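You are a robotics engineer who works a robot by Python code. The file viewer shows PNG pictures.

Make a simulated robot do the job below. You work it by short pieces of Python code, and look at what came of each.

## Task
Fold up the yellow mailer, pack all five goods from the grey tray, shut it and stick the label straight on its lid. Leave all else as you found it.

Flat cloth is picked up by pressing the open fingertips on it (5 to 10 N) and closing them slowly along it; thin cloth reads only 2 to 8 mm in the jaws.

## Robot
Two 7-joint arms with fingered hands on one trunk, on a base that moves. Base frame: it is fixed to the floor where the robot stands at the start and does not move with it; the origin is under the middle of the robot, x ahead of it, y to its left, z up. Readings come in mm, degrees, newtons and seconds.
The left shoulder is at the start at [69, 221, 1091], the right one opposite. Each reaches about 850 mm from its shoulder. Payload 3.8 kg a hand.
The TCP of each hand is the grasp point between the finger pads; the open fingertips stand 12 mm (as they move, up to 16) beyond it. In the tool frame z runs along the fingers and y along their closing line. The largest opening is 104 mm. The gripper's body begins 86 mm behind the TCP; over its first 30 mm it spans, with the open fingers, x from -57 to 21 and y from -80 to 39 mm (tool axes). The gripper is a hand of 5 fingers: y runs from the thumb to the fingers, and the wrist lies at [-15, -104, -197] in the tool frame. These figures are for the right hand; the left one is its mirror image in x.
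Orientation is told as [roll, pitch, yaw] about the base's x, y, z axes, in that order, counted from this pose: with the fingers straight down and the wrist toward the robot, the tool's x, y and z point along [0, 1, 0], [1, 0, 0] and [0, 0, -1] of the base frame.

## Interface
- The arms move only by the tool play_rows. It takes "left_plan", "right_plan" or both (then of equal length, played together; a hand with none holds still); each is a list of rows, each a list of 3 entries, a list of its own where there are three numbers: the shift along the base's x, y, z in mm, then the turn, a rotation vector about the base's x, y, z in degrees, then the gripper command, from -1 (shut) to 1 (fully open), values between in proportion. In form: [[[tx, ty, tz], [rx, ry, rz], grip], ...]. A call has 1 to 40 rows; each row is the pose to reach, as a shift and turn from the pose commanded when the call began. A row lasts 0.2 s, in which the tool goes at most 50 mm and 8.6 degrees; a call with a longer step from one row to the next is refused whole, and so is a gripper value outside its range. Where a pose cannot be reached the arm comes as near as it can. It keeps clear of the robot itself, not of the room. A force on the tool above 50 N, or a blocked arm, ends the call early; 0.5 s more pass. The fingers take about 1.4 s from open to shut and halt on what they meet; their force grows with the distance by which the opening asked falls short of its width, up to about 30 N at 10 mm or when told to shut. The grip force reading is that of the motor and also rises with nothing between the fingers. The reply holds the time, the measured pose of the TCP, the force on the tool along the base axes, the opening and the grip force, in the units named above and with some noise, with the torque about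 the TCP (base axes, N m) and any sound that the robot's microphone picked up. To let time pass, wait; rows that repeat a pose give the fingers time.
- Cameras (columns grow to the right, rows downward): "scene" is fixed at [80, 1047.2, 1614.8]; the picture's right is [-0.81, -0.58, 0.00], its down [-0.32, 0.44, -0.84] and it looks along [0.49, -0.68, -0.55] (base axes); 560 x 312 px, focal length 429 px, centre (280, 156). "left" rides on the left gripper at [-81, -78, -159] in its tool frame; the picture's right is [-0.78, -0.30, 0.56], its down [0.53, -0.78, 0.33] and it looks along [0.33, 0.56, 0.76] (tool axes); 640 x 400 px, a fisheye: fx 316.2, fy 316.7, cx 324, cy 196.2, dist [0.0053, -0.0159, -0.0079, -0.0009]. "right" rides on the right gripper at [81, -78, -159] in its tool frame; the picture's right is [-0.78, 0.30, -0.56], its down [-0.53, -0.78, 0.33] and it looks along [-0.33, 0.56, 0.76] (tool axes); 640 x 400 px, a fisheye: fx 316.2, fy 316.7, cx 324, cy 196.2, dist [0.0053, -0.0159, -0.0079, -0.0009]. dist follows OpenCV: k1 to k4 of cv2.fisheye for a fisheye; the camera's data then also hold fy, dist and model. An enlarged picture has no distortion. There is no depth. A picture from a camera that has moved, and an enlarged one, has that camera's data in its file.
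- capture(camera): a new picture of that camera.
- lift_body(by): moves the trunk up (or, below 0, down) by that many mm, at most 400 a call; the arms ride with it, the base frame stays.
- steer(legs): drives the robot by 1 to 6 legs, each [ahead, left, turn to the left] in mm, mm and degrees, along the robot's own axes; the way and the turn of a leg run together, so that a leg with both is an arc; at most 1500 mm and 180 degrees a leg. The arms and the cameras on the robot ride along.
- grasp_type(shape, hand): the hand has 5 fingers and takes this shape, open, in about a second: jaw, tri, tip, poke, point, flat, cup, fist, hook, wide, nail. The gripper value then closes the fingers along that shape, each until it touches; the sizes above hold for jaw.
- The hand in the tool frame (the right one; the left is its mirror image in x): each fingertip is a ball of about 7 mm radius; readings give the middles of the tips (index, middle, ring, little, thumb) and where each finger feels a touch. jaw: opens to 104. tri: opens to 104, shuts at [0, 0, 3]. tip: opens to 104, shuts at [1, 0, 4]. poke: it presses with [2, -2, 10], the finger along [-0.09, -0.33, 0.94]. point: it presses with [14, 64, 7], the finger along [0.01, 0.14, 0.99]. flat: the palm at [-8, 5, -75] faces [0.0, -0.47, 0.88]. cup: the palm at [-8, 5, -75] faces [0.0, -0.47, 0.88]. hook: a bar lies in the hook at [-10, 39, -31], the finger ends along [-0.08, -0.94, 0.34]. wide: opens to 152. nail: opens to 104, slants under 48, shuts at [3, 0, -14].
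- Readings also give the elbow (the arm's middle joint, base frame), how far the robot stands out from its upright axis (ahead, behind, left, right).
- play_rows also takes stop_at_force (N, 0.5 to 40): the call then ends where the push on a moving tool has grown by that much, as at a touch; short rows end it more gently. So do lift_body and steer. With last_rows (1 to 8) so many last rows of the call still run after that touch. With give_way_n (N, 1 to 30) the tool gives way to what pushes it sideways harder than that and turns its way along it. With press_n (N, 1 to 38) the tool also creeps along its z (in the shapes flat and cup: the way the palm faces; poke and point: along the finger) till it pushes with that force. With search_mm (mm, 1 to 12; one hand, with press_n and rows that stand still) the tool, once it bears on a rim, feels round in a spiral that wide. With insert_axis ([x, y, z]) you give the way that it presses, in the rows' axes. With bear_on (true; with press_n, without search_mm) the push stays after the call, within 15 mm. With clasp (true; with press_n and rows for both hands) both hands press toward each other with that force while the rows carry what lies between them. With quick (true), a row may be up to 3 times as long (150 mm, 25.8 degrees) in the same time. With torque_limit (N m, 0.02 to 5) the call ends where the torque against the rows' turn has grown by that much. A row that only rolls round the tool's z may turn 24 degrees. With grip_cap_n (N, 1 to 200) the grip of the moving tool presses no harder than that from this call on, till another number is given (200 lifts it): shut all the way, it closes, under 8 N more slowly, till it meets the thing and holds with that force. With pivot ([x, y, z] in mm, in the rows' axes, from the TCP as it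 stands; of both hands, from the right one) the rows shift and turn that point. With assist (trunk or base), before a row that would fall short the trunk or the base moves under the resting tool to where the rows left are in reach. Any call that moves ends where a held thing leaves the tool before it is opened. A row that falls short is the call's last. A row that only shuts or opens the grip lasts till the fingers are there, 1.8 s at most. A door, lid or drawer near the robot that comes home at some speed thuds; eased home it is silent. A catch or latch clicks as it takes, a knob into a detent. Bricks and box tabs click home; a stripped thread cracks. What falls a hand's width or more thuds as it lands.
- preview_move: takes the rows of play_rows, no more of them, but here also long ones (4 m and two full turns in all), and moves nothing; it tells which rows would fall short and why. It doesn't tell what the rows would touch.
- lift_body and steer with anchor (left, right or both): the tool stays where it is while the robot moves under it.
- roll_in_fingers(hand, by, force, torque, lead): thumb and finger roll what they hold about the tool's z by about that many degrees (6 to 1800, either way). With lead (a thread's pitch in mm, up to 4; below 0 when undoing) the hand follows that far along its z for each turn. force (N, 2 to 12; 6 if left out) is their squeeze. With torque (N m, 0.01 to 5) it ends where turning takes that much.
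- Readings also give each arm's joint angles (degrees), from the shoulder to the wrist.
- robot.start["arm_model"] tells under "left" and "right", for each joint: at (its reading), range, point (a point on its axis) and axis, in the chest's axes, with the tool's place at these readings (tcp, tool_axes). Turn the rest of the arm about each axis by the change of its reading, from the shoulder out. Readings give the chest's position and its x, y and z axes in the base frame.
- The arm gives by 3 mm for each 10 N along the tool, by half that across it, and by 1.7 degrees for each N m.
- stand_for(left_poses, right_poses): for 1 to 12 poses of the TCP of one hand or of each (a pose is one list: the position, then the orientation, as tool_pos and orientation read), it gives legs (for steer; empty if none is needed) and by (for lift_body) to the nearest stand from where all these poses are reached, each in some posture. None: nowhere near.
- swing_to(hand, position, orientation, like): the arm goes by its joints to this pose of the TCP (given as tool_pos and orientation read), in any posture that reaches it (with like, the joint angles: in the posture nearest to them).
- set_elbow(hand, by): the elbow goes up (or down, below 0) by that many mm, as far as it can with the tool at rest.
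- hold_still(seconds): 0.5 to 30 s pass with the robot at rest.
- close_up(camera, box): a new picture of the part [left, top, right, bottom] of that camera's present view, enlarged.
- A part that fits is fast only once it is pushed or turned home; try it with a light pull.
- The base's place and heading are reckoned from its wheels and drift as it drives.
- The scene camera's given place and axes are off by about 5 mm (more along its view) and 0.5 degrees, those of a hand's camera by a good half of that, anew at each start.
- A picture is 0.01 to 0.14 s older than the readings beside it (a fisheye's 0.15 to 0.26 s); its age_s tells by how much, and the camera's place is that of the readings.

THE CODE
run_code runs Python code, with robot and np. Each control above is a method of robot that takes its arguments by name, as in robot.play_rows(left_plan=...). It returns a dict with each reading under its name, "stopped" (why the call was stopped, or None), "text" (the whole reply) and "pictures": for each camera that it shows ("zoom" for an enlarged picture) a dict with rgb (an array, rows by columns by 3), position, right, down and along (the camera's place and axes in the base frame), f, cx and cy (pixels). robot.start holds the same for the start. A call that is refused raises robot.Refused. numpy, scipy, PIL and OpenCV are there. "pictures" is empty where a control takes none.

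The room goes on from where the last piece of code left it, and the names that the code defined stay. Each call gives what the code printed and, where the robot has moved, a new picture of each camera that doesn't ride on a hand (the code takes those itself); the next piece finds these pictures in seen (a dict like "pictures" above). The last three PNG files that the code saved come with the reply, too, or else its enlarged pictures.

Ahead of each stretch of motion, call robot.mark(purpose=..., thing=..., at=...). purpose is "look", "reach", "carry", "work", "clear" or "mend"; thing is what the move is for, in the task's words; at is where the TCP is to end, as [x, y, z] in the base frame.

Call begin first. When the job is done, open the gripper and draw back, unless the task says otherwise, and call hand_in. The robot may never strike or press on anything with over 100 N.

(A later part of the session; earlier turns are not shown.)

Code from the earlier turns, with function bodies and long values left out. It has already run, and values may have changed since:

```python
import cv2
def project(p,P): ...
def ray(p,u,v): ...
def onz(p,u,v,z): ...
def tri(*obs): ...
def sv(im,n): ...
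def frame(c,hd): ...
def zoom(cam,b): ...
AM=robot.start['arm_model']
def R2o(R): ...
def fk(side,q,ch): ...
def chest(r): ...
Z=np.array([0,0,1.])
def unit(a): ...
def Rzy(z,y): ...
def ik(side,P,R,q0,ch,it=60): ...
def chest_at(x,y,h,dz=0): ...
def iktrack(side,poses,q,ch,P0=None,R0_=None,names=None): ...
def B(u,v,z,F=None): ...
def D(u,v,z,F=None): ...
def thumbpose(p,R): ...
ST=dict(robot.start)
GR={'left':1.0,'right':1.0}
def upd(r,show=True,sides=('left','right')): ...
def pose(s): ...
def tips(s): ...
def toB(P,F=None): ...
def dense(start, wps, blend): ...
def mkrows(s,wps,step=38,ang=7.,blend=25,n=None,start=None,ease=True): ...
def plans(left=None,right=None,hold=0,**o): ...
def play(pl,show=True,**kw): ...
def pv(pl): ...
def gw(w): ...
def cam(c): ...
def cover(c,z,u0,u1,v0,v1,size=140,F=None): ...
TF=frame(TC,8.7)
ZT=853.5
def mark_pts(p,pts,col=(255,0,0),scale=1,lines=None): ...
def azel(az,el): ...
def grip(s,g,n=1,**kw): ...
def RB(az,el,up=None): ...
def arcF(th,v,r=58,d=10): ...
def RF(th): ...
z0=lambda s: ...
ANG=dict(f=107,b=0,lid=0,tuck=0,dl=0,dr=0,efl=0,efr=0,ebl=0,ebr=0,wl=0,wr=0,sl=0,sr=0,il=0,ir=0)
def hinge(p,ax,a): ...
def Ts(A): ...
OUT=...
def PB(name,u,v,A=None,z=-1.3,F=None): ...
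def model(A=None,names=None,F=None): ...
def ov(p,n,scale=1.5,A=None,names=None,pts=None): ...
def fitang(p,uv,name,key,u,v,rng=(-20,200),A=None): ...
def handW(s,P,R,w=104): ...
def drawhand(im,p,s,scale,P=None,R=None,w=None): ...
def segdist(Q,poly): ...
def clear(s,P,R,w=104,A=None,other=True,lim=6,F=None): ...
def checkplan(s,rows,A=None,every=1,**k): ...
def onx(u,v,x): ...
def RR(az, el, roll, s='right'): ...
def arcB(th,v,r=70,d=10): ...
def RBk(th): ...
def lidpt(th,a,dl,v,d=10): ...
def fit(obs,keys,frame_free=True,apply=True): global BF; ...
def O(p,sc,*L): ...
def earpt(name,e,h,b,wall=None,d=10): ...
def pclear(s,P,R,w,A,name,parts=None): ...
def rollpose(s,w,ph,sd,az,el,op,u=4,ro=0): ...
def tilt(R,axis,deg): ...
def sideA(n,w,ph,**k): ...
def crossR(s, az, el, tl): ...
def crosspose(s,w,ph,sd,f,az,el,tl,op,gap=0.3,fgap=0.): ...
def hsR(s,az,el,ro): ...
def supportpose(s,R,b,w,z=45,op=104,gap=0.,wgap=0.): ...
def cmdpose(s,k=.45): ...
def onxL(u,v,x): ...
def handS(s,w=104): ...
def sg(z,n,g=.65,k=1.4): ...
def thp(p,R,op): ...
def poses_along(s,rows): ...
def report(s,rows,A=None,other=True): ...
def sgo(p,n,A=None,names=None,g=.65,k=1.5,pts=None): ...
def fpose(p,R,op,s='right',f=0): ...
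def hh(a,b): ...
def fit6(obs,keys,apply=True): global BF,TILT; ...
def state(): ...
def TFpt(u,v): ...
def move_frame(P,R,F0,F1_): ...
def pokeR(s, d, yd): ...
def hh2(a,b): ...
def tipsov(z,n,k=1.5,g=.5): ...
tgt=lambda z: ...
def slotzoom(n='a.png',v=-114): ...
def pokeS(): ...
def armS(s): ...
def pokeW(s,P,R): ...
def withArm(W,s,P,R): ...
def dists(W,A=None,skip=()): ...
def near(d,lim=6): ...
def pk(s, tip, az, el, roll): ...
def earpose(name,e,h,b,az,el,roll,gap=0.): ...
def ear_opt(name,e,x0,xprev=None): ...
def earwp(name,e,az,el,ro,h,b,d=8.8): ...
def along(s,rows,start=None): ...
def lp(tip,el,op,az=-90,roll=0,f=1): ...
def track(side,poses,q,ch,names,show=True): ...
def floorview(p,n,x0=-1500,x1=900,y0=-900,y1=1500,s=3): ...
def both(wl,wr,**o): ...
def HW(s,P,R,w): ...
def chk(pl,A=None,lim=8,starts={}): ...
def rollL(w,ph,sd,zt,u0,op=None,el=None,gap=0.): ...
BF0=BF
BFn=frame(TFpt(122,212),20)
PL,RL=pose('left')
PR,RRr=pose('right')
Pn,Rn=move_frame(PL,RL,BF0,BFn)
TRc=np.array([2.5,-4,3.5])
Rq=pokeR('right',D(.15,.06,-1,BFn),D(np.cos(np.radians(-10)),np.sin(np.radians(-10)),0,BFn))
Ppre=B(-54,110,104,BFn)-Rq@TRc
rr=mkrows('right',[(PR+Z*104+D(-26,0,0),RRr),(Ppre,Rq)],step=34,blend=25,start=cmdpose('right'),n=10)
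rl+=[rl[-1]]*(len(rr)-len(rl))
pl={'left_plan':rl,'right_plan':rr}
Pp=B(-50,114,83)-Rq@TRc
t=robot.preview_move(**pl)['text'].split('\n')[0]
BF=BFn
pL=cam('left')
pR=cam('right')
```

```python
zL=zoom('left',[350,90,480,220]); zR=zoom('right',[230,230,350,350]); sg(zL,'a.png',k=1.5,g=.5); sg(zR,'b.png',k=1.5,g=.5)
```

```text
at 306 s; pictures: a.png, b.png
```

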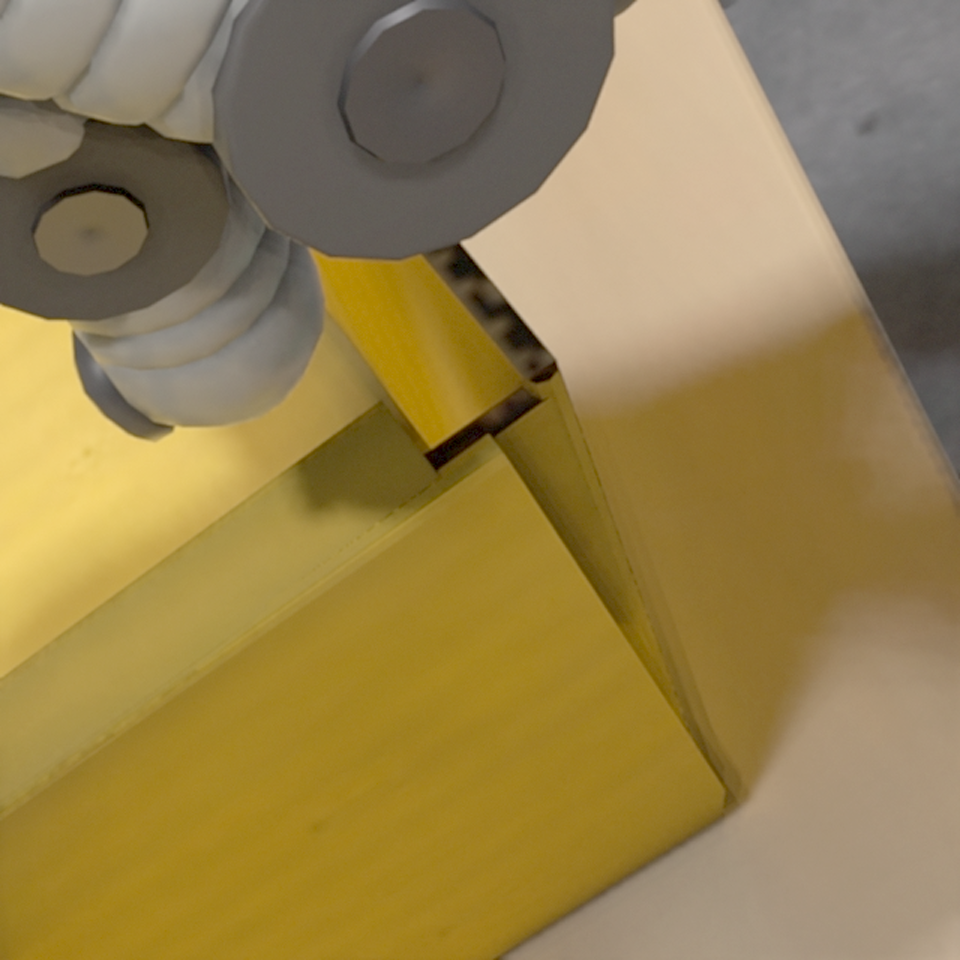

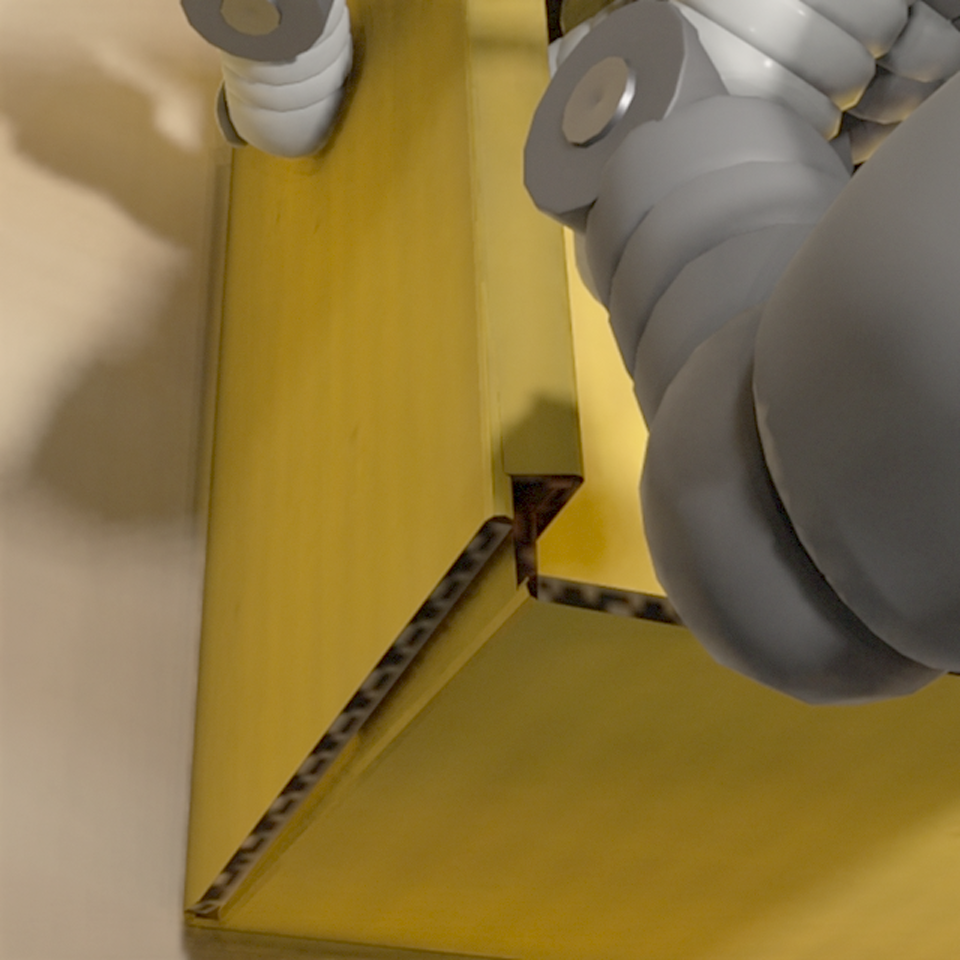

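```python
k=1.5
obs=O(zL,k,('wl',-75.5,196,493,445),('il',-71,202,384,404),('wl',-75.5,120,727,800),('f',-149,117,548,371))+O(zR,k,('wl',-75.5,196,500,520),('il',-71,202,581,478),('wl',-75.5,120,197,910),('f',-149,117,534,586))+O(pL,k,('wr',75.5,-196,288,130),('lid',294,-110,127,64),('base',74.5,-113,358,177,0))+O(pR,k,('lid',294,110,545,63),('lid',294,-110,763,212),('f',-149,11,625,490))
fit(obs,['f','b','lid','wl'])
for nm,a,b in [('strip in front',(382,402),(583,477)),('strip out front',(438,473),(506,474)),('outer top front',(499,455),(492,518)),('outer bottom front',(727,797),(189,910))]:
    X,e=tri((zL,a[0]/k,a[1]/k),(zR,b[0]/k,b[1]/k)); print(nm,toB(X),e)
E0,_=tri((zL,382/k,402/k),(zR,583/k,477/k))
print('edge further L', toB(onz(zL,0,680/k,E0[2])),' R',toB(onz(zR,546/k,0,E0[2])))
o,d=ray(zL,218/k,335/k); t0=tips('right')[0]; print('tip seen',toB(o+d*((t0-o)@d)),'read',toB(t0)); state()
```

```text
frame [633.2  52.1  21.7] {'f': np.float64(84.3), 'b': np.float64(73.3), 'lid': np.float64(17.4), 'wl': np.float64(89.8)} res mm [2.8 0.6 3.1 1.9 1.9 3.2 0.6 1.3 0.7 4.8 2.1 0.5 3.8 0.8]
strip in front [-70.2 111.4  72.5] [0.8, 0.8]
strip out front [-70.5 118.4  71. ] [0.8, 0.8]
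outer top front [-74.5 119.4  69.9] [0.8, 0.8]
outer bottom front [-74.4 119.8  -3.7] [0.9, 0.9]
edge further L [-35.5 112.6  72.5]  R [ -6.9 110.7  72.5]
tip seen [-65.1 120.8  99.6] read [-66.5 120.1 100. ]
left [[2.4, 109.6, 31.9], [18.6, 109.6, 33.0], [34.5, 109.1, 37.3], [50.6, 109.9, 48.6], [6.8, 128.6, 35.5]]
  F(box axes) [-1.7  0.5  2.9]
  touch 0 [  1.8 114.1  32.6]
  touch 1 [ 16.8 114.5  34.1]
  touch 2 [ 34.4 114.7  38.2]
  touch 4 [  6.4 123.1  35.5]
right [[-66.5, 120.1, 100.0], [-86.0, 101.6, 140.2], [-94.4, 86.1, 143.1], [-100.5, 74.3, 145.4], [-69.3, 124.4, 140.5]]
  F(box axes) [ 0.2  0.9 -0.4]
at 306 s; pictures: none, as the robot has not moved
```

```python
ANG.update(b=84,lid=2)
PR,RRr=pose('right'); ref=np.array(ST['right_fingertips'][0])
tgt=lambda z: B(-53,114.5,z)-RRr@ref
robot.mark(purpose='work',thing='top of the left inner wall',at=tgt(80).tolist())
rows=mkrows('right',[(tgt(88),RRr)],step=12)
d=tgt(76)-PR; d0=np.array(rows[-1][0])
rows+=[[(d0+(d-d0)*t).tolist(),[0,0,0],GR['right']] for t in (.4,.7,1)]
r=play({'right_plan':rows}); state()
r=play({'left_plan':[[[0,0,0],[0,0,0],-1]]*3},grip_cap_n=4)
r=play({'right_plan':[[[0,0,-z],[0,0,0],GR['right']] for z in (3,6,9,10,10)]}); state()
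zR=zoom('right',[230,230,350,350]); sg(zR,'b.png',k=1.2,g=.5); zS=zoom('scene',[270,110,390,200]); sg(zS,'a.png',k=1.8,g=.8)
```

```text
t 307.7 stopped: None | right joints allow a turn about the tool's z of: [100.0, -240.0]
  L [594.6, 168.9, 890.0] [0.0, 0.3, -69.8] F [-0.2, -0.6, 2.9] w 10.8 g 20.1 elb [ 296.  429. 1172.] q [121, 13, -124, 66, -31, 46, 129]
     left_touch [[-5.1, 9.1, 4.2], [9.7, 8.1, 3.3], [27.1, 7.0, -1.3], [42.3, 7.5, -11.9], [-0.4, -0.9, 1.0]]
  R [551.7, 134.2, 938.2] [11.4, -26.4, 7.3] F [1.2, -0.2, 7.8] w 0.0 g 0.1 elb [ 316. -257. 1010.] q [77, 48, -71, 127, 18, -74, 81]
     right_touch [[6.2, -8.1, 7.4], None, None, None, None]
left [[2.3, 109.8, 31.6], [18.5, 109.7, 32.7], [34.4, 109.3, 37.0], [50.4, 110.1, 48.3], [6.7, 128.8, 35.2]]
  F(box axes) [-0.4 -0.5  2.9]
  touch 0 [  2.  113.9  32.3]
  touch 1 [ 16.8 114.5  33.2]
  touch 2 [ 34.2 115.1  37.8]
  touch 3 [ 49.4 114.2  48.4]
  touch 4 [  7.  123.7  35.5]
right [[-53.1, 113.0, 82.1], [-72.9, 94.5, 122.1], [-81.4, 79.1, 124.9], [-87.6, 67.2, 127.1], [-55.1, 117.8, 122.1]]
  F(box axes) [ 1.  -0.6  7.8]
  touch 0 [-47.9 114.9  75.7]
t 309.0 stopped: None | left joints allow a turn about the tool's z of: [30.0, -30.0] / heard: click, click
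  L [593.9, 168.6, 890.0] [-0.1, 0.4, -69.9] F [0.8, -2.0, 0.3] w 13.2 g 4.6 elb [ 296.  429. 1172.] q [121, 13, -124, 66, -31, 46, 129]
     left_mean force [0.48, -0.51, 2.08]
     left_touch [[-6.2, 8.2, 4.4], [10.5, 6.9, 2.8], None, None, [-0.4, -1.4, 2.1]]
  R [551.9, 135.4, 932.6] [11.2, -25.9, 7.5] F [0.0, 0.4, -0.2] w 0.0 g 0.0 elb [ 319. -257. 1007.] q [77, 48, -71, 127, 18, -73, 81]
     right_mean force [-0.19, -0.37, 6.07]
t 310.4 stopped: None | right joints allow a turn about the tool's z of: [100.0, -60.0]
  L [594.0, 168.7, 890.1] [0.0, 0.3, -69.8] F [-0.4, -0.3, 3.0] w 10.4 g 4.1 elb [ 296.  429. 1172.] q [121, 13, -124, 66, -31, 46, 129]
     left_touch [[-5.9, 7.4, 4.2], [10.3, 6.8, 3.0], None, None, [0.0, -2.0, 2.1]]
  R [550.7, 136.7, 922.4] [11.2, -25.9, 7.5] F [0.1, -0.3, 0.3] w 0.0 g 0.0 elb [ 318. -261. 1003.] q [76, 48, -71, 127, 17, -73, 82]
     right_touch [[8.4, -1.0, 2.4], None, None, None, None]
left [[0.1, 109.4, 32.2], [17.9, 109.8, 32.8], [33.5, 108.8, 36.3], [49.5, 108.5, 49.5], [6.6, 131.3, 34.8]]
  F(box axes) [-0.5 -0.1  3. ]
  touch 0 [  0.6 115.6  32.4]
  touch 1 [ 16.8 115.8  33.6]
  touch 4 [  6.8 124.9  34.5]
right [[-43.4, 111.5, 66.9], [-72.5, 97.1, 106.5], [-81.0, 81.7, 109.5], [-87.1, 69.9, 111.8], [-66.3, 111.8, 104.9]]
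  F(box axes) [-0.  -0.3  0.3]
  touch 0 [-43.8 117.7  67.8]
at 310 s; pictures: scene, b.png, a.png
```

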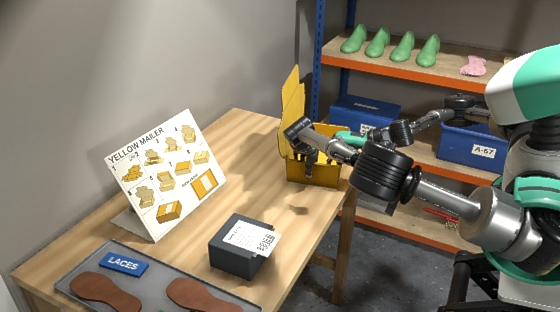

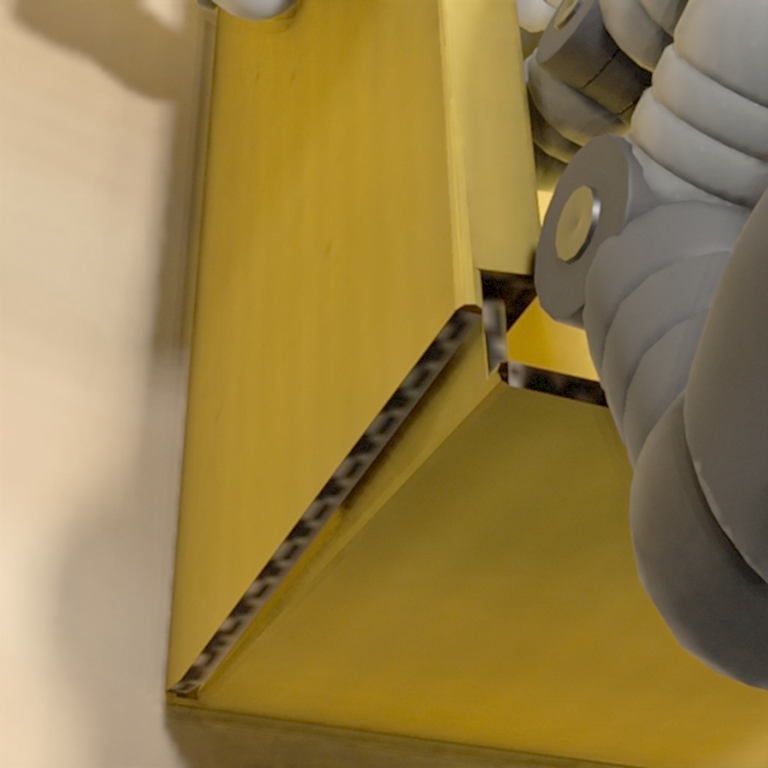

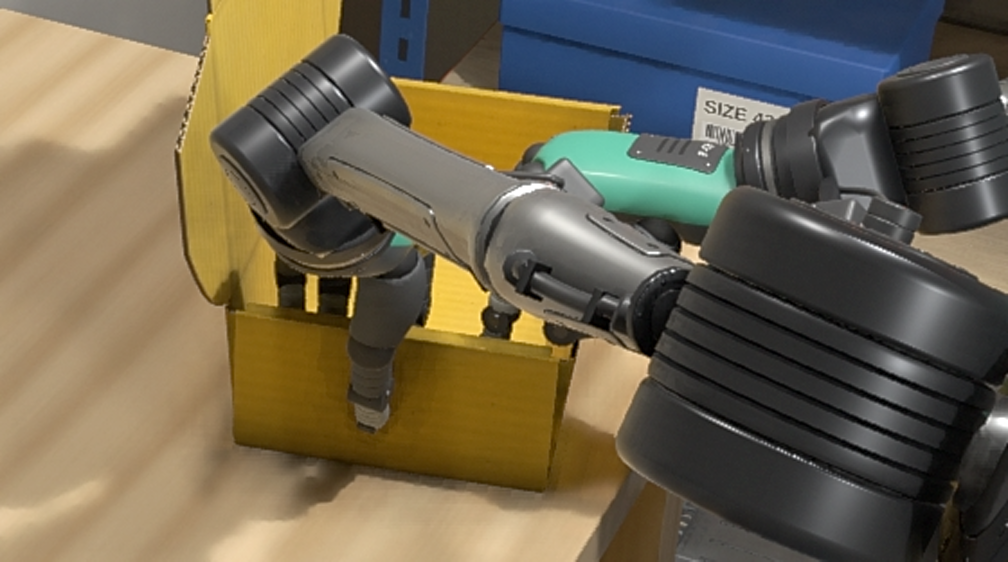

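```python
zA=zoom('scene',[60,262,160,312]); sg(zA,'a.png',k=2.2,g=.8)
zB=zoom('scene',[155,268,255,312]); sg(zB,'b.png',k=2.2,g=.8)
zC=zoom('scene',[90,243,160,283]); sg(zC,'c.png',k=2.2,g=.8)
```

```text
at 310 s; pictures: a.png, b.png, c.png
```

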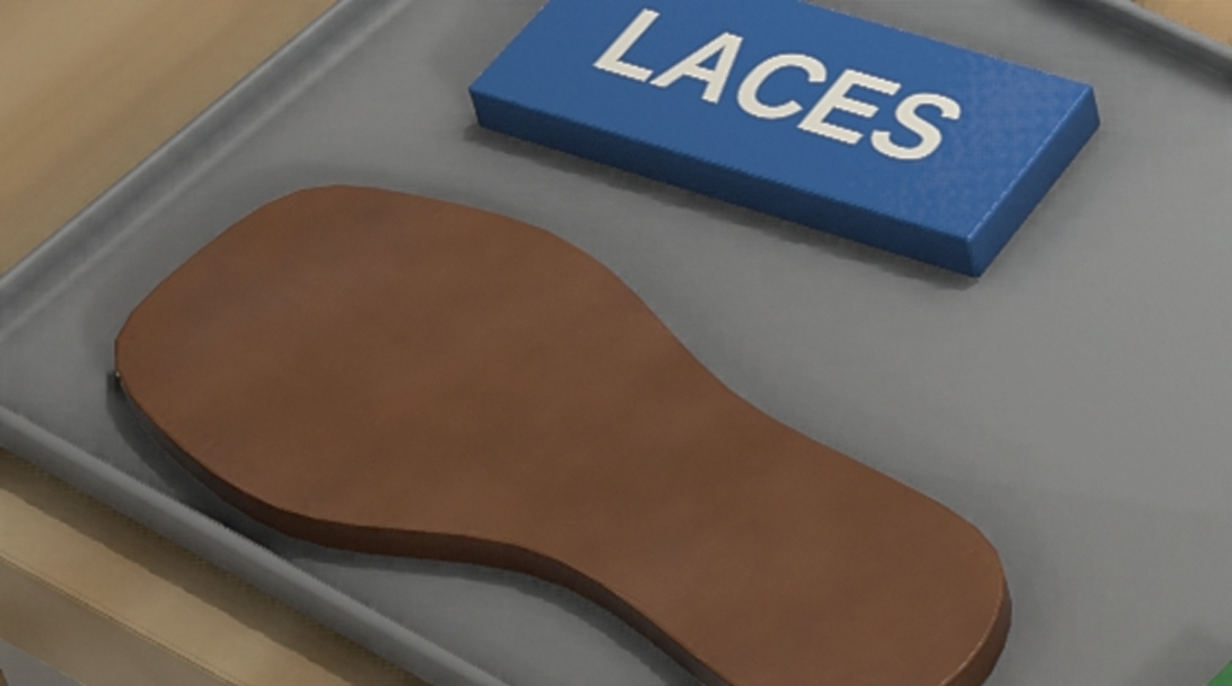

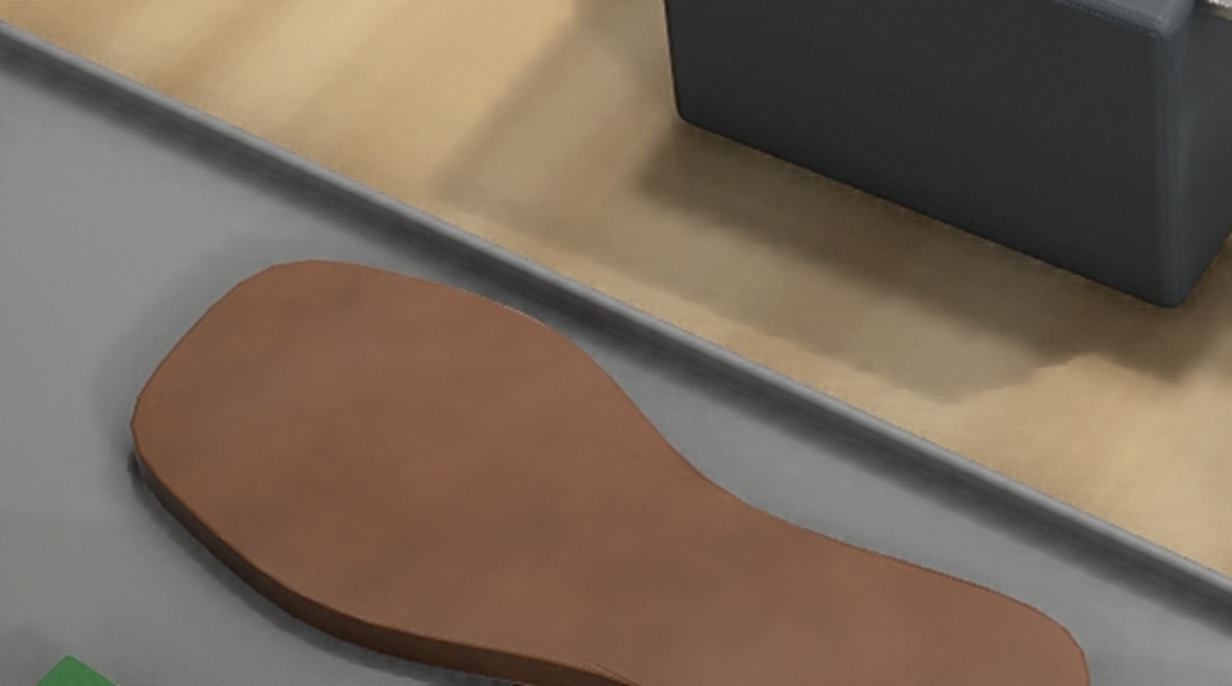

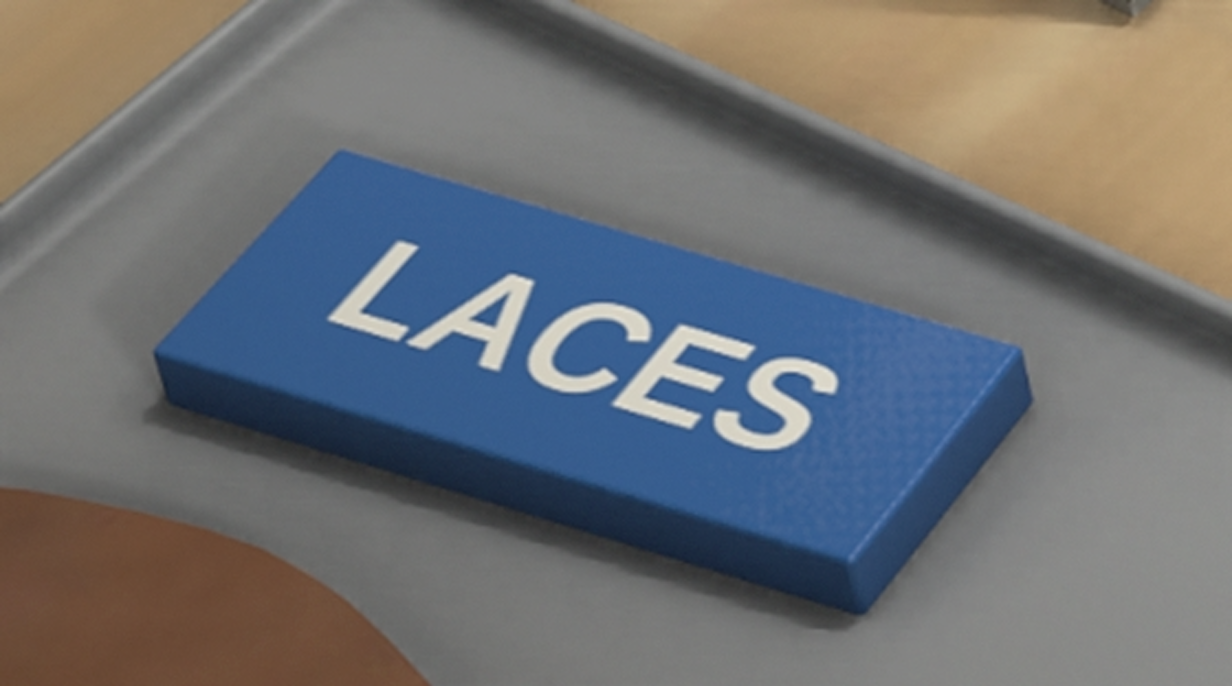

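```python
k=2.2
def height(z,bot,top,z0,k):
    b=onz(z,bot[0]/k,bot[1]/k,z0); hs=np.arange(z0,z0+60,.25); e=[np.linalg.norm(project(z,np.r_[b[:2],h])[0]*k-top) for h in hs]; return hs[np.argmin(e)]-z0
print('laces h',height(zC,(860,613),(848,561),854,k),'insole h',height(zA,(520,568),(515,545),854,k),height(zB,(395,658),(390,629),854,k))
Lc=[onz(zC,u/k,v/k,865) for u,v in ((338,150),(1020,347),(848,561),(153,351))]; print(toB(Lc,TF).tolist(),[round(np.linalg.norm(Lc[i]-Lc[i-1]),1) for i in range(4)])
def orthoT(p,z,u0,u1,v0,v1,s,n,g=.8):
    us=np.arange(u1,u0,-1/s); vs=np.arange(v1,v0,-1/s); G=np.stack(np.meshgrid(us,vs,indexing='ij'),-1).reshape(-1,2)
    X=TF[0]+G[:,:1]*TF[1]+G[:,1:]*TF[2]+z*Z; uv=project(p,X).astype(np.float32)
    im=cv2.remap(np.clip((p['rgb']/255.)**g*255,0,255).astype(np.uint8),uv[:,0].reshape(len(us),-1),uv[:,1].reshape(len(us),-1),cv2.INTER_CUBIC)
    for u in range(int(np.ceil(u0/50))*50,u1,50): y=int((u1-u)*s); cv2.line(im,(0,y),(12,y),(255,0,0),1); cv2.putText(im,str(u),(14,y+4),0,.4,(255,0,0))
    for v in range(int(np.ceil(v0/50))*50,v1,50): x=int((v1-v)*s); cv2.line(im,(x,0),(x,12),(255,0,0),1); cv2.putText(im,str(v),(x-12,24),0,.4,(255,0,0))
    sv(im,n); return im
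zS=zoom('scene',[30,200,290,312]); orthoT(zS,859,0,500,700,1000,2,'a.png')
```

```text
laces h 9.75 insole h 5.75 7.5
[[427.8, 810.7, 11.5], [318.9, 795.6, 11.5], [313.7, 834.4, 11.5], [422.3, 849.2, 11.5]] [np.float64(38.9), np.float64(110.0), np.float64(39.1), np.float64(109.7)]
at 310 s; pictures: a.png
```

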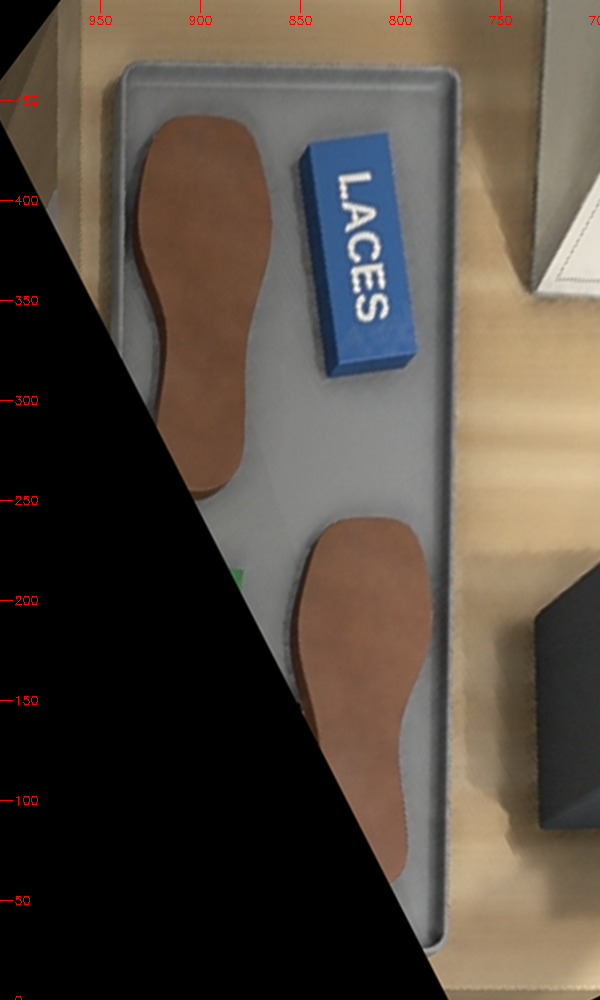

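```python
import inspect
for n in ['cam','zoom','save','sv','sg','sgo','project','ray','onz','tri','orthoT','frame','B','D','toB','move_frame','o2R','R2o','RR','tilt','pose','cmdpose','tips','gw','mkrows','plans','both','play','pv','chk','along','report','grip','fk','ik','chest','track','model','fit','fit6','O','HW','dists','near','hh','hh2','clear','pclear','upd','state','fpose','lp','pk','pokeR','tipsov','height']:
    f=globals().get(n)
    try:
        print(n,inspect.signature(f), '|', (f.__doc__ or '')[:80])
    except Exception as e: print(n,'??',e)
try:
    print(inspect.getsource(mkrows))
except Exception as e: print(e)
print(r.keys())
print(state())
print(BF,TF,ANG)
```

```text
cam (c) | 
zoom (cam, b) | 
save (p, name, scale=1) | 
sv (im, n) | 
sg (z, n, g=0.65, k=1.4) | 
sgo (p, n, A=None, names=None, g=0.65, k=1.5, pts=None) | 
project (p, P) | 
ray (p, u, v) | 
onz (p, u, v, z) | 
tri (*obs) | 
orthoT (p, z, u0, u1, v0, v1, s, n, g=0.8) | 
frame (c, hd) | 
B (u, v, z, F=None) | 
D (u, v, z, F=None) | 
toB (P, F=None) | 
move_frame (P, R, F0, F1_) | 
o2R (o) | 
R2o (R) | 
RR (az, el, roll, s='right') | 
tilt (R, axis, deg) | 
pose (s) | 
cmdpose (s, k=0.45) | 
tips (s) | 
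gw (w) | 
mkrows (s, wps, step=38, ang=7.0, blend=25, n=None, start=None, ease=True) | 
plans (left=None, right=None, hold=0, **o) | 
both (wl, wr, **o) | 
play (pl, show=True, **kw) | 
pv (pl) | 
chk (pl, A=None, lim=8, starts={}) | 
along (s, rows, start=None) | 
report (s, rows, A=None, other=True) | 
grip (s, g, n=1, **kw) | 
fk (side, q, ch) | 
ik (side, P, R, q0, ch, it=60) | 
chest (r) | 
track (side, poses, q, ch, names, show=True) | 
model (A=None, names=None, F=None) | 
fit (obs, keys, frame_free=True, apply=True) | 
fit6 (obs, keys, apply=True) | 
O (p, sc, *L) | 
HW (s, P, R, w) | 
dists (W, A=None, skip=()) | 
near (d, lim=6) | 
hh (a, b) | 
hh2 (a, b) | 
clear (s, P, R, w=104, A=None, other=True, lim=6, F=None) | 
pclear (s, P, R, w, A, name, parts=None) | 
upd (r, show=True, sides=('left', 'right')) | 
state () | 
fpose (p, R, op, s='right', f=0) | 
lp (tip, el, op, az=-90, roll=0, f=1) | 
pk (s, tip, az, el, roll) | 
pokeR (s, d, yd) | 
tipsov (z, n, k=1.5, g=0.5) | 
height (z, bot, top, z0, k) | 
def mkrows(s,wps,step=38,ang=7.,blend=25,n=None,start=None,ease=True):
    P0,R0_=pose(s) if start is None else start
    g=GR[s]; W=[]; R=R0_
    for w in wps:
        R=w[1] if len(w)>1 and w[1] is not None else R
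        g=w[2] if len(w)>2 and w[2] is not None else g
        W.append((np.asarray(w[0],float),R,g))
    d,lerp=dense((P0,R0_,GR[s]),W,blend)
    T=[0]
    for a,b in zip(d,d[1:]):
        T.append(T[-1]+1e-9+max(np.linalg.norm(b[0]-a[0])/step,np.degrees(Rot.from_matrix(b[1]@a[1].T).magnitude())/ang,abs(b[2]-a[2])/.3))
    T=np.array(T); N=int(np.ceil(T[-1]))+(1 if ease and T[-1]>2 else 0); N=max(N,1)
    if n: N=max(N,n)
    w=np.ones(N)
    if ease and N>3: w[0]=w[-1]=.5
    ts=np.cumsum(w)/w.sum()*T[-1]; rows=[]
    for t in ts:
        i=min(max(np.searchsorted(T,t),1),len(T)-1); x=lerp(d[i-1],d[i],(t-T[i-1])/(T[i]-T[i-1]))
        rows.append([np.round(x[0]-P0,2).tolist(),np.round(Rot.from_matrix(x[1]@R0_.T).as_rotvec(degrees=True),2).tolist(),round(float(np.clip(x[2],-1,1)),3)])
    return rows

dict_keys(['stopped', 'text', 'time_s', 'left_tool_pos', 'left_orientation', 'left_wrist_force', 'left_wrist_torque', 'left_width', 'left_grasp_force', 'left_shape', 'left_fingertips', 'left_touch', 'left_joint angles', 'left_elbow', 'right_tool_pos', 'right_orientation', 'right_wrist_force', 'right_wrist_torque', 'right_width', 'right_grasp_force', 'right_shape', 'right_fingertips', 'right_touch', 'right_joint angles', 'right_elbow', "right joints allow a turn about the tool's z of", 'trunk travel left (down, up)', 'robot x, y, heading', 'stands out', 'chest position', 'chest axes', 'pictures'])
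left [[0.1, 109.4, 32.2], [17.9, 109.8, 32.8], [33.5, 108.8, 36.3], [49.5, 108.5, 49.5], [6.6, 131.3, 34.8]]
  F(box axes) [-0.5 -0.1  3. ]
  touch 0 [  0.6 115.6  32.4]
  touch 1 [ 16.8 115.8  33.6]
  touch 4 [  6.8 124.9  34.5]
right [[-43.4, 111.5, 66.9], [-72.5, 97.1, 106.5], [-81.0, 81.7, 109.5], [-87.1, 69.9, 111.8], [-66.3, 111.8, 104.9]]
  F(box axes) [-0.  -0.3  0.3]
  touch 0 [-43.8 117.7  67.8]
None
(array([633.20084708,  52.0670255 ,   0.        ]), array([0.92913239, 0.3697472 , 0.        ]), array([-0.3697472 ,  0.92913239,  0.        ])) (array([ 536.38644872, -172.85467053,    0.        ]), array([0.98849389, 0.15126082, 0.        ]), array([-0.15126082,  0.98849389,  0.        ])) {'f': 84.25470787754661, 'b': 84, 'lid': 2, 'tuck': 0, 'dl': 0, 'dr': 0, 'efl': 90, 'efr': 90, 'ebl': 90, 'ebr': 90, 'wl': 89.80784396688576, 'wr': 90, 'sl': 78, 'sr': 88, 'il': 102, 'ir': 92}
at 310 s; pictures: none, as the robot has not moved
```

```python
p=cam('scene'); sg(p,'a.png',k=2.5)
```

```text
at 310 s; pictures: a.png
```

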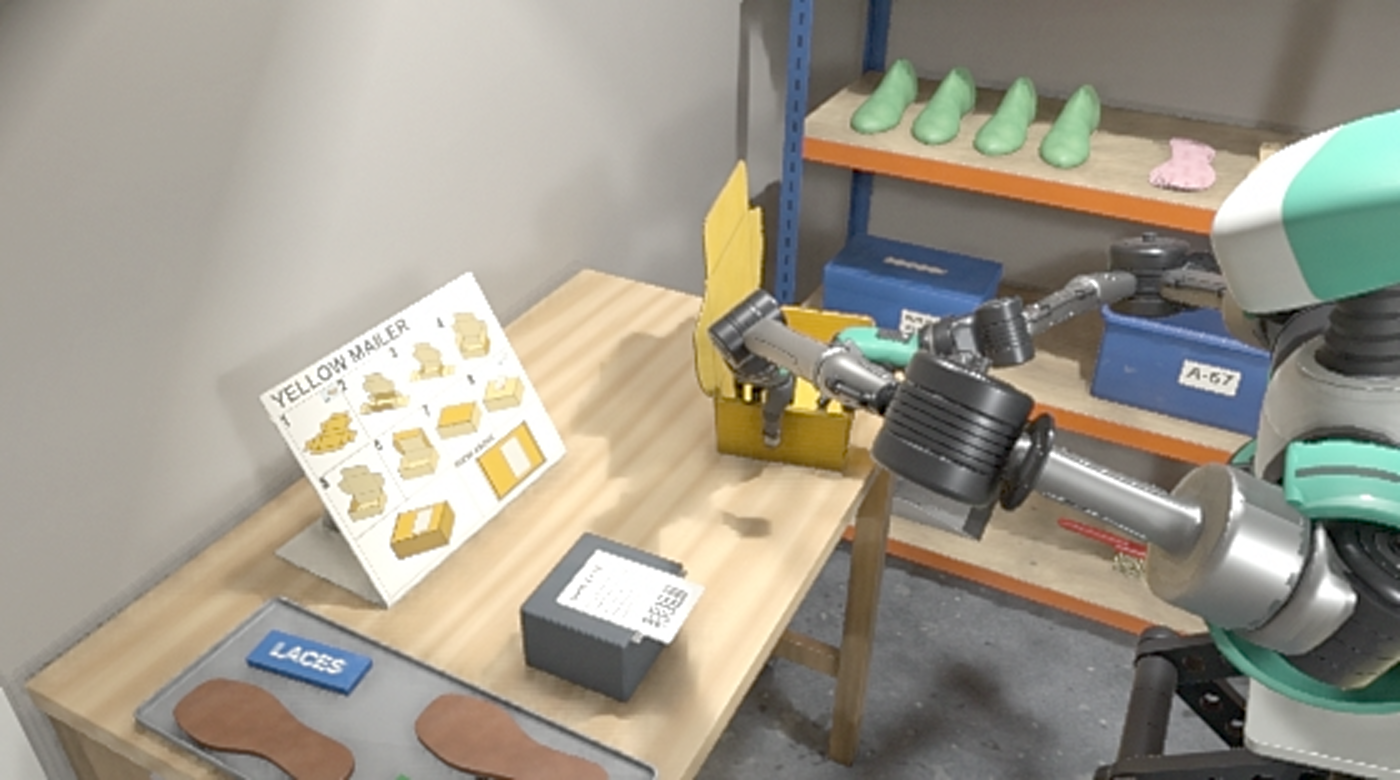

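```python
print(OUT['lid'],OUT['tuck'],OUT['dl'],OUT['f'])
sg(cam('left'),'a.png',k=1.6); sg(cam('right'),'b.png',k=1.6)
```

```text
[(149.5, -110), (294, -110), (294, 110), (149.5, 110)] [(294, -104.5), (345, -104.5), (358, -99), (363, -86), (363, 86), (358, 99), (345, 104.5), (294, 104.5)] [(151, 110), (156, 128), (168, 144), (186, 159), (212, 174), (263, 174), (286, 110)] [(-74.5, -117), (-149, -117), (-149, -11), (-139, 0), (-149, 11), (-149, 117), (-74.5, 117)]
at 310 s; pictures: a.png, b.png
```

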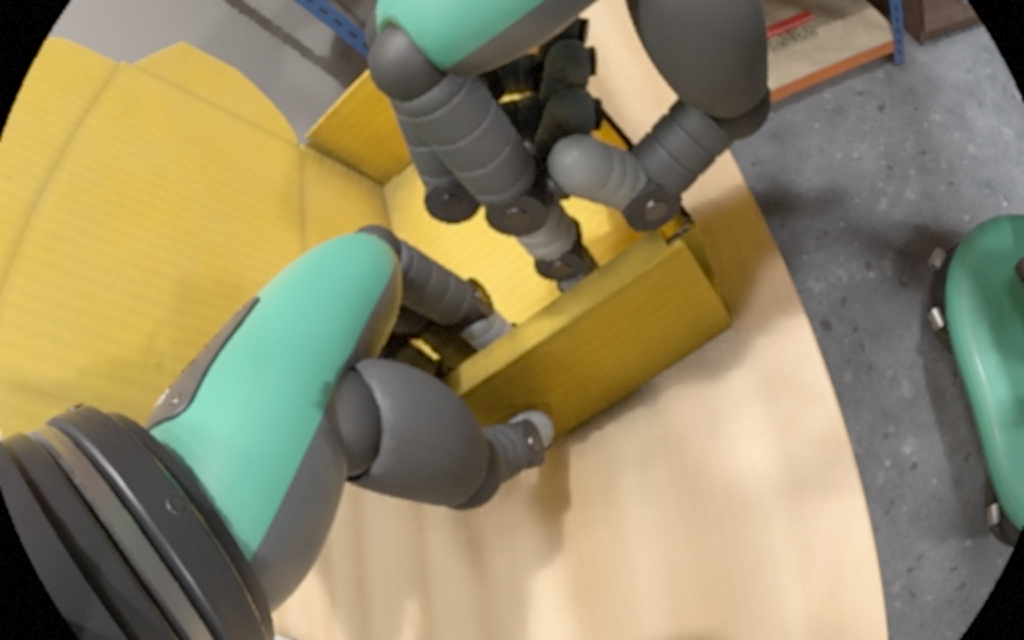

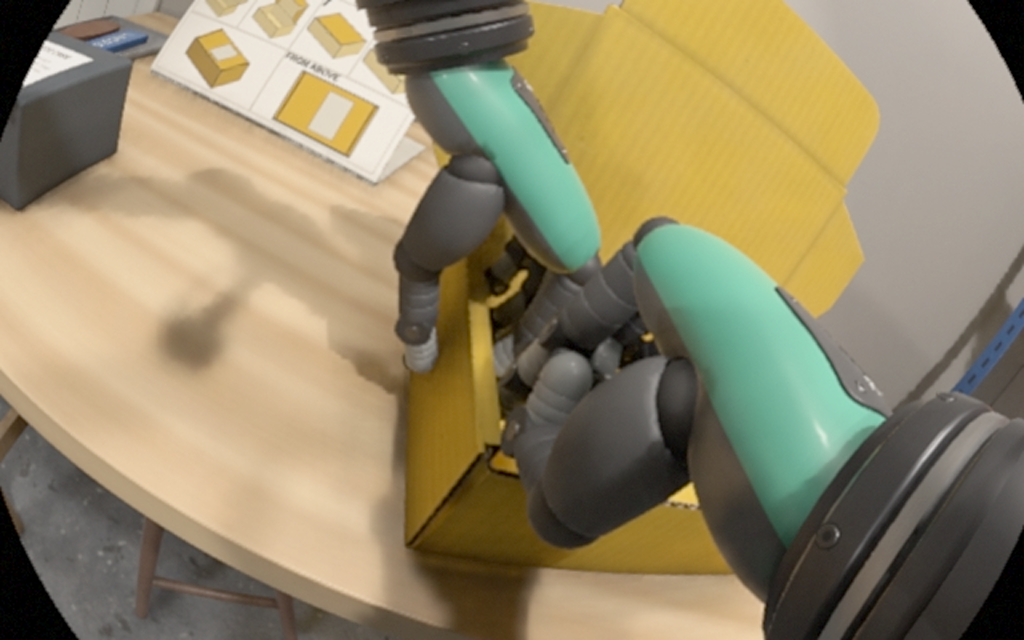

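```python
print(ST['stands out'],ST['robot x, y, heading'],toB(np.r_[ST['robot x, y, heading'][:2],ZT],TF),ST['trunk travel left (down, up)'],GR)
pr=cam('right'); pl_=cam('left')
print('stool foot',toB(onz(pr,141/1.6,612/1.6,0),TF))
print(np.array(AM['left']['range']))
im=orthoT(pr,0,-400,500,0,1100,0.8,'a.png',g=.6)
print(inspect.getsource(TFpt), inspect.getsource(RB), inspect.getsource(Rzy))
```

```text
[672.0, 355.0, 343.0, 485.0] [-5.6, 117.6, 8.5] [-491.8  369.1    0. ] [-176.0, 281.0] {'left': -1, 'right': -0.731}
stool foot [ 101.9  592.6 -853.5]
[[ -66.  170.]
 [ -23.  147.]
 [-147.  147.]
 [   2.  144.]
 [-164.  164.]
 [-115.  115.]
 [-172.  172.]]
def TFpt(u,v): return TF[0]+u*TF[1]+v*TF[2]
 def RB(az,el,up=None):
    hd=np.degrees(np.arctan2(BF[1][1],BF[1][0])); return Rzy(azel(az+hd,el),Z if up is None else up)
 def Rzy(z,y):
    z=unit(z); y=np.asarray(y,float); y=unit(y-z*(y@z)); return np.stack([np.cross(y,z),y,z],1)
at 310 s; pictures: a.png
```

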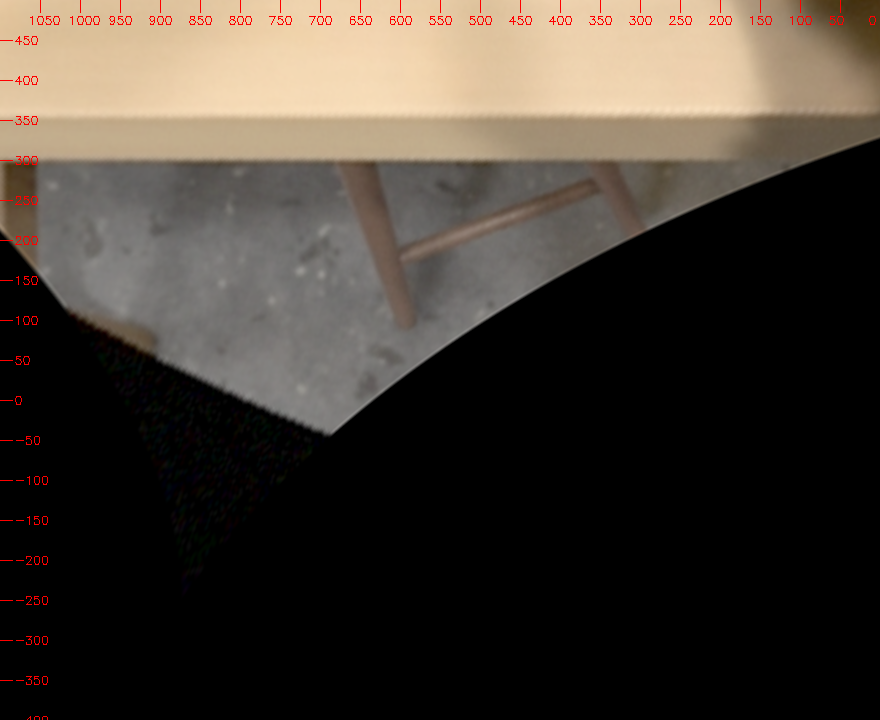

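```python
def robF(): 
    x,y,h=ST['robot x, y, heading']; return frame((x,y),h)
def chest_at(u,v,hd,dz=0):
    F1=frame(TFpt(u,v)[:2],8.7+hd); cp,C=chest(ST); P,R=move_frame(cp,C,robF(),F1); return P+dz*Z,R
def Rdown(az,F=None):  # z down, y_tool at azimuth az in frame F
    F=F or TF; a=np.radians(az); return Rzy(-Z,F[1]*np.cos(a)+F[2]*np.sin(a))
def T3(u,v,z): return TFpt(u,v)+Z*z
q0=np.array(ST['left_joint angles']); print(q0, chest(ST)[0])
seq=[('hov',(T3(130,700,1040),Rdown(-60))),('B',(T3(125,817,865),Rdown(-90))),('up',(T3(100,760,1000),Rdown(-70))),('over',(T3(130,405,1000),Rdown(0))),('in',(T3(130,405,870),Rdown(0))),('over',(T3(130,405,1000),Rdown(0))),('mid',(T3(170,720,1010),Rdown(-65))),('A',(T3(325,898,865),Rdown(-90))),('lac',(T3(362,822,865),Rdown(-82))),('mid',(T3(170,720,1010),Rdown(-65))),('right',(T3(130,340,900),Rdown(0)))]
for st in [(-330,520,-20),(-350,560,-22),(-340,560,-15),(-360,580,-28)]:
    print(st); track('left',[s[1] for s in seq],q0,chest_at(*st),[s[0] for s in seq])
for z in (0,100,200,300): print(z,toB(onz(pl_,935/1.6,300/1.6,z),robF()),toB(onz(pl_,990/1.6,520/1.6,z),robF()))
```

```text
[ 120.9   13.1 -123.7   66.   -30.9   45.6  128.7] [  21.1  120.7 1099.7]
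(-330, 520, -20)
   hov [170, 105, -122, 127, -74, 90, 172] err 0 elb [290, 778, 1037]
   B [161, 126, -130, 112, -78, 101, 113] err 0 elb [226, 751, 951]
   up [166, 120, -116, 127, -72, 101, 153] err 0 elb [249, 764, 977]
   over [-3, 147, 10, 144, 15, -31, 172] err 85 elb [359, 628, 1324]
   in [-66, 147, 75, 122, 59, -89, 111] err 6 elb [517, 577, 1139]
   over [-59, 147, 90, 118, 73, -100, 101] err 16 elb [507, 578, 1178]
   mid [-61, 79, 95, 118, 114, -77, -25] err 0 elb [271, 786, 1086]
   A [-66, 116, 52, 33, 151, -91, -108] err 0 elb [434, 713, 1105]
   lac [-64, 119, 52, 43, 151, -78, -93] err 0 elb [443, 704, 1115]
   mid [-22, 77, 61, 118, 108, -84, -23] err 0 elb [286, 781, 1052]
   right [-66, 147, 80, 119, 61, -87, 107] err 44 elb [516, 576, 1142]
(-350, 560, -22)
   hov [170, 100, -126, 124, -74, 85, 172] err 35 elb [292, 810, 1058]
   B [161, 123, -133, 113, -78, 95, 117] err 0 elb [224, 789, 960]
   up [166, 116, -119, 128, -73, 95, 157] err 0 elb [250, 801, 991]
   over [-51, 147, 80, 111, 78, -93, 104] err 82 elb [480, 604, 1205]
   in [-66, 147, 75, 117, 59, -86, 109] err 123 elb [501, 600, 1139]
   over [-66, 147, 95, 111, 69, -104, 100] err 31 elb [498, 600, 1151]
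   mid [-66, 83, 99, 117, 112, -74, -21] err 0 elb [282, 814, 1095]
   A [-66, 115, 55, 37, 149, -88, -104] err 0 elb [421, 741, 1106]
   lac [-66, 120, 56, 42, 150, -77, -90] err 0 elb [438, 723, 1112]
   mid [-25, 82, 61, 117, 108, -79, -19] err 0 elb [291, 811, 1072]
   right [-66, 147, 80, 115, 61, -83, 106] err 130 elb [500, 599, 1141]
(-340, 560, -15)
   hov [170, 71, -147, 114, -57, 60, 163] err 58 elb [298, 804, 1183]
   B [162, 109, -144, 112, -71, 84, 116] err 0 elb [216, 823, 1009]
   up [168, 105, -128, 126, -70, 86, 156] err 0 elb [231, 828, 1035]
   over [-48, 147, 78, 117, 79, -80, 105] err 90 elb [447, 650, 1217]
   in [-66, 147, 76, 120, 58, -80, 106] err 68 elb [474, 647, 1139]
   over [-51, 147, 81, 110, 79, -90, 106] err 126 elb [452, 649, 1207]
   mid [-53, 94, 84, 115, 112, -71, -20] err 33 elb [282, 824, 1110]
   A [-66, 128, 44, 32, 162, -87, -106] err 0 elb [425, 735, 1112]
   lac [-65, 134, 44, 36, 163, -76, -94] err 0 elb [442, 712, 1119]
   mid [9, 102, 17, 115, 121, -63, -24] err 0 elb [267, 820, 1157]
   right [-66, 147, 80, 120, 58, -80, 106] err 126 elb [474, 647, 1142]
(-360, 580, -28)
   hov [88, 108, -51, 128, -65, 71, 172] err 14 elb [262, 822, 1126]
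   B [88, 118, -86, 115, -52, 67, 105] err 0 elb [218, 824, 1119]
   up [90, 124, -62, 130, -52, 69, 145] err 0 elb [186, 820, 1135]
   over [-61, 147, 90, 110, 70, -102, 100] err 82 elb [508, 577, 1167]
   in [-66, 147, 74, 114, 60, -89, 111] err 5 elb [514, 575, 1138]
   over [-61, 147, 90, 110, 70, -102, 100] err 2 elb [508, 577, 1167]
   mid [-61, 77, 96, 119, 110, -76, -19] err 0 elb [289, 819, 1084]
   A [-66, 105, 64, 43, 140, -87, -99] err 0 elb [413, 760, 1100]
   lac [-66, 110, 63, 48, 141, -76, -86] err 0 elb [433, 742, 1105]
   mid [-40, 77, 77, 119, 106, -80, -17] err 0 elb [298, 816, 1063]
   right [-66, 147, 79, 111, 62, -87, 107] err 43 elb [514, 575, 1141]
0 [ 144.1 -252.  -853.5] [ 170.2  213.2 -853.5]
100 [ 178.6 -226.  -753.5] [ 202.2  194.9 -753.5]
200 [ 213.2 -199.9 -653.5] [ 234.3  176.6 -653.5]
300 [ 247.7 -173.9 -553.5] [ 266.3  158.3 -553.5]
at 310 s; pictures: none, as the robot has not moved
```

```python
def sols(side,P,R,ch,n=40,seed=0):
    lo,hi=np.array(AM[side]['range']).T; rg=np.random.default_rng(seed); out=[]
    for i in range(n):
        q0=lo+(hi-lo)*rg.uniform(.1,.9,7); q0[1]=rg.uniform(0,70)*np.sign(hi[1]+lo[1])
        q,ep,er,pts=ik(side,P,R,q0,ch,it=50)
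        if ep<1 and er<.5 and abs(q[1])<92: out.append((np.min(np.minimum(q-lo,hi-q)),q,pts[3]))
    return sorted(out,key=lambda x:-x[0])
seq=[('B',(T3(125,817,865),Rdown(-90))),('A',(T3(325,898,865),Rdown(-90))),('lac',(T3(362,822,865),Rdown(-82))),('mid',(T3(200,700,990),Rdown(-60))),('over',(T3(130,405,980),Rdown(0))),('in',(T3(130,405,870),Rdown(0))),('right',(T3(130,340,900),Rdown(0)))]
for st in [(-340,530,-18,0),(-340,530,-18,120),(-320,480,-10,100)]:
    print(st)
    for nm,(P,R) in seq:
        S=sols('left',P,R,chest_at(*st),n=24)
        print('  ',nm,len(S),[(round(s[0]),np.round(s[1]).astype(int).tolist(),int(s[2][2])) for s in S[:2]])
x=robot.stand_for(left_poses=[list(P)+list(R2o(R)) for _,(P,R) in seq]); print({k:v for k,v in x.items() if k!='pictures'})
```

```text
(-340, 530, -18, 0)
   B 11 [(29, [-35, 67, 53, 110, -69, 86, 111], 1015), (24, [138, 1, 122, 110, 70, 88, 14], 1250)]
   A 11 [(14, [109, 36, 129, 24, 77, 101, 55], 1102), (10, [84, 54, -37, 24, -93, 105, 78], 1055)]
   lac 14 [(29, [95, 56, -81, 35, -58, 86, 93], 1073), (21, [111, 23, 124, 35, 87, 94, 62], 1117)]
   mid 15 [(30, [5, 90, 23, 114, 108, -70, -18], 1098), (30, [31, 79, 4, 114, 99, -80, -16], 1048)]
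   over 7 [(30, [139, 25, -111, 114, -97, 82, -76], 1249), (27, [131, 27, -104, 114, 78, -88, 103], 1220)]
   in 13 [(27, [114, 27, -105, 116, 60, -88, 110], 1141), (26, [131, 20, -121, 116, -109, 74, -64], 1217)]
   right 13 [(27, [135, 7, -120, 103, -98, 71, -67], 1240), (23, [112, 15, -99, 103, -117, 92, -74], 1139)]
(-340, 530, -18, 120)
   B 11 [(37, [-24, 61, 30, 104, -79, 78, 101], 1091), (36, [-23, 60, 30, 104, 101, -79, -79], 1088)]
   A 0 []
   lac 0 []
   mid 11 [(28, [7, 69, 13, 116, 87, -71, -22], 1108), (28, [14, 55, 14, 116, 78, -84, -24], 1049)]
   over 13 [(25, [130, 19, -122, 116, -111, 73, -62], 1333), (20, [101, 28, -95, 116, -129, 95, -75], 1205)]
   in 13 [(19, [86, 27, -98, 110, -145, 90, -74], 1130), (19, [24, -1, -37, 110, -24, -96, 48], 931)]
   right 13 [(27, [96, 14, -103, 99, -133, 88, -70], 1177), (17, [124, 0, -130, 99, -110, 64, -56], 1303)]
(-320, 480, -10, 100)
   B 11 [(41, [-25, 77, 24, 99, -65, 73, 94], 1133), (36, [-15, 70, 20, 99, 108, -79, -83], 1097)]
   A 0 []
   lac 0 []
   mid 12 [(31, [25, 72, -4, 113, 93, -72, -27], 1109), (31, [42, 84, -28, 113, 103, -61, -29], 1167)]
   over 12 [(23, [122, 24, -110, 121, 64, -82, 110], 1277), (23, [134, 19, -120, 121, -110, 72, -65], 1328)]
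   in 13 [(22, [116, 16, -125, 116, 53, -72, 122], 1247), (19, [87, 27, -98, 116, -145, 91, -77], 1118)]
   right 13 [(27, [99, 13, -103, 106, -132, 88, -71], 1170), (19, [128, -1, -128, 106, -110, 63, -56], 1305)]
{'stopped': None, 'text': 'legs: [[300.0, 150.0, 0.0], [0.0, 0.0, -15.0]]\nby: 0.0', 'legs': [[300.0, 150.0, 0.0], [0.0, 0.0, -15.0]], 'by': 0.0}
at 310 s; pictures: scene
```

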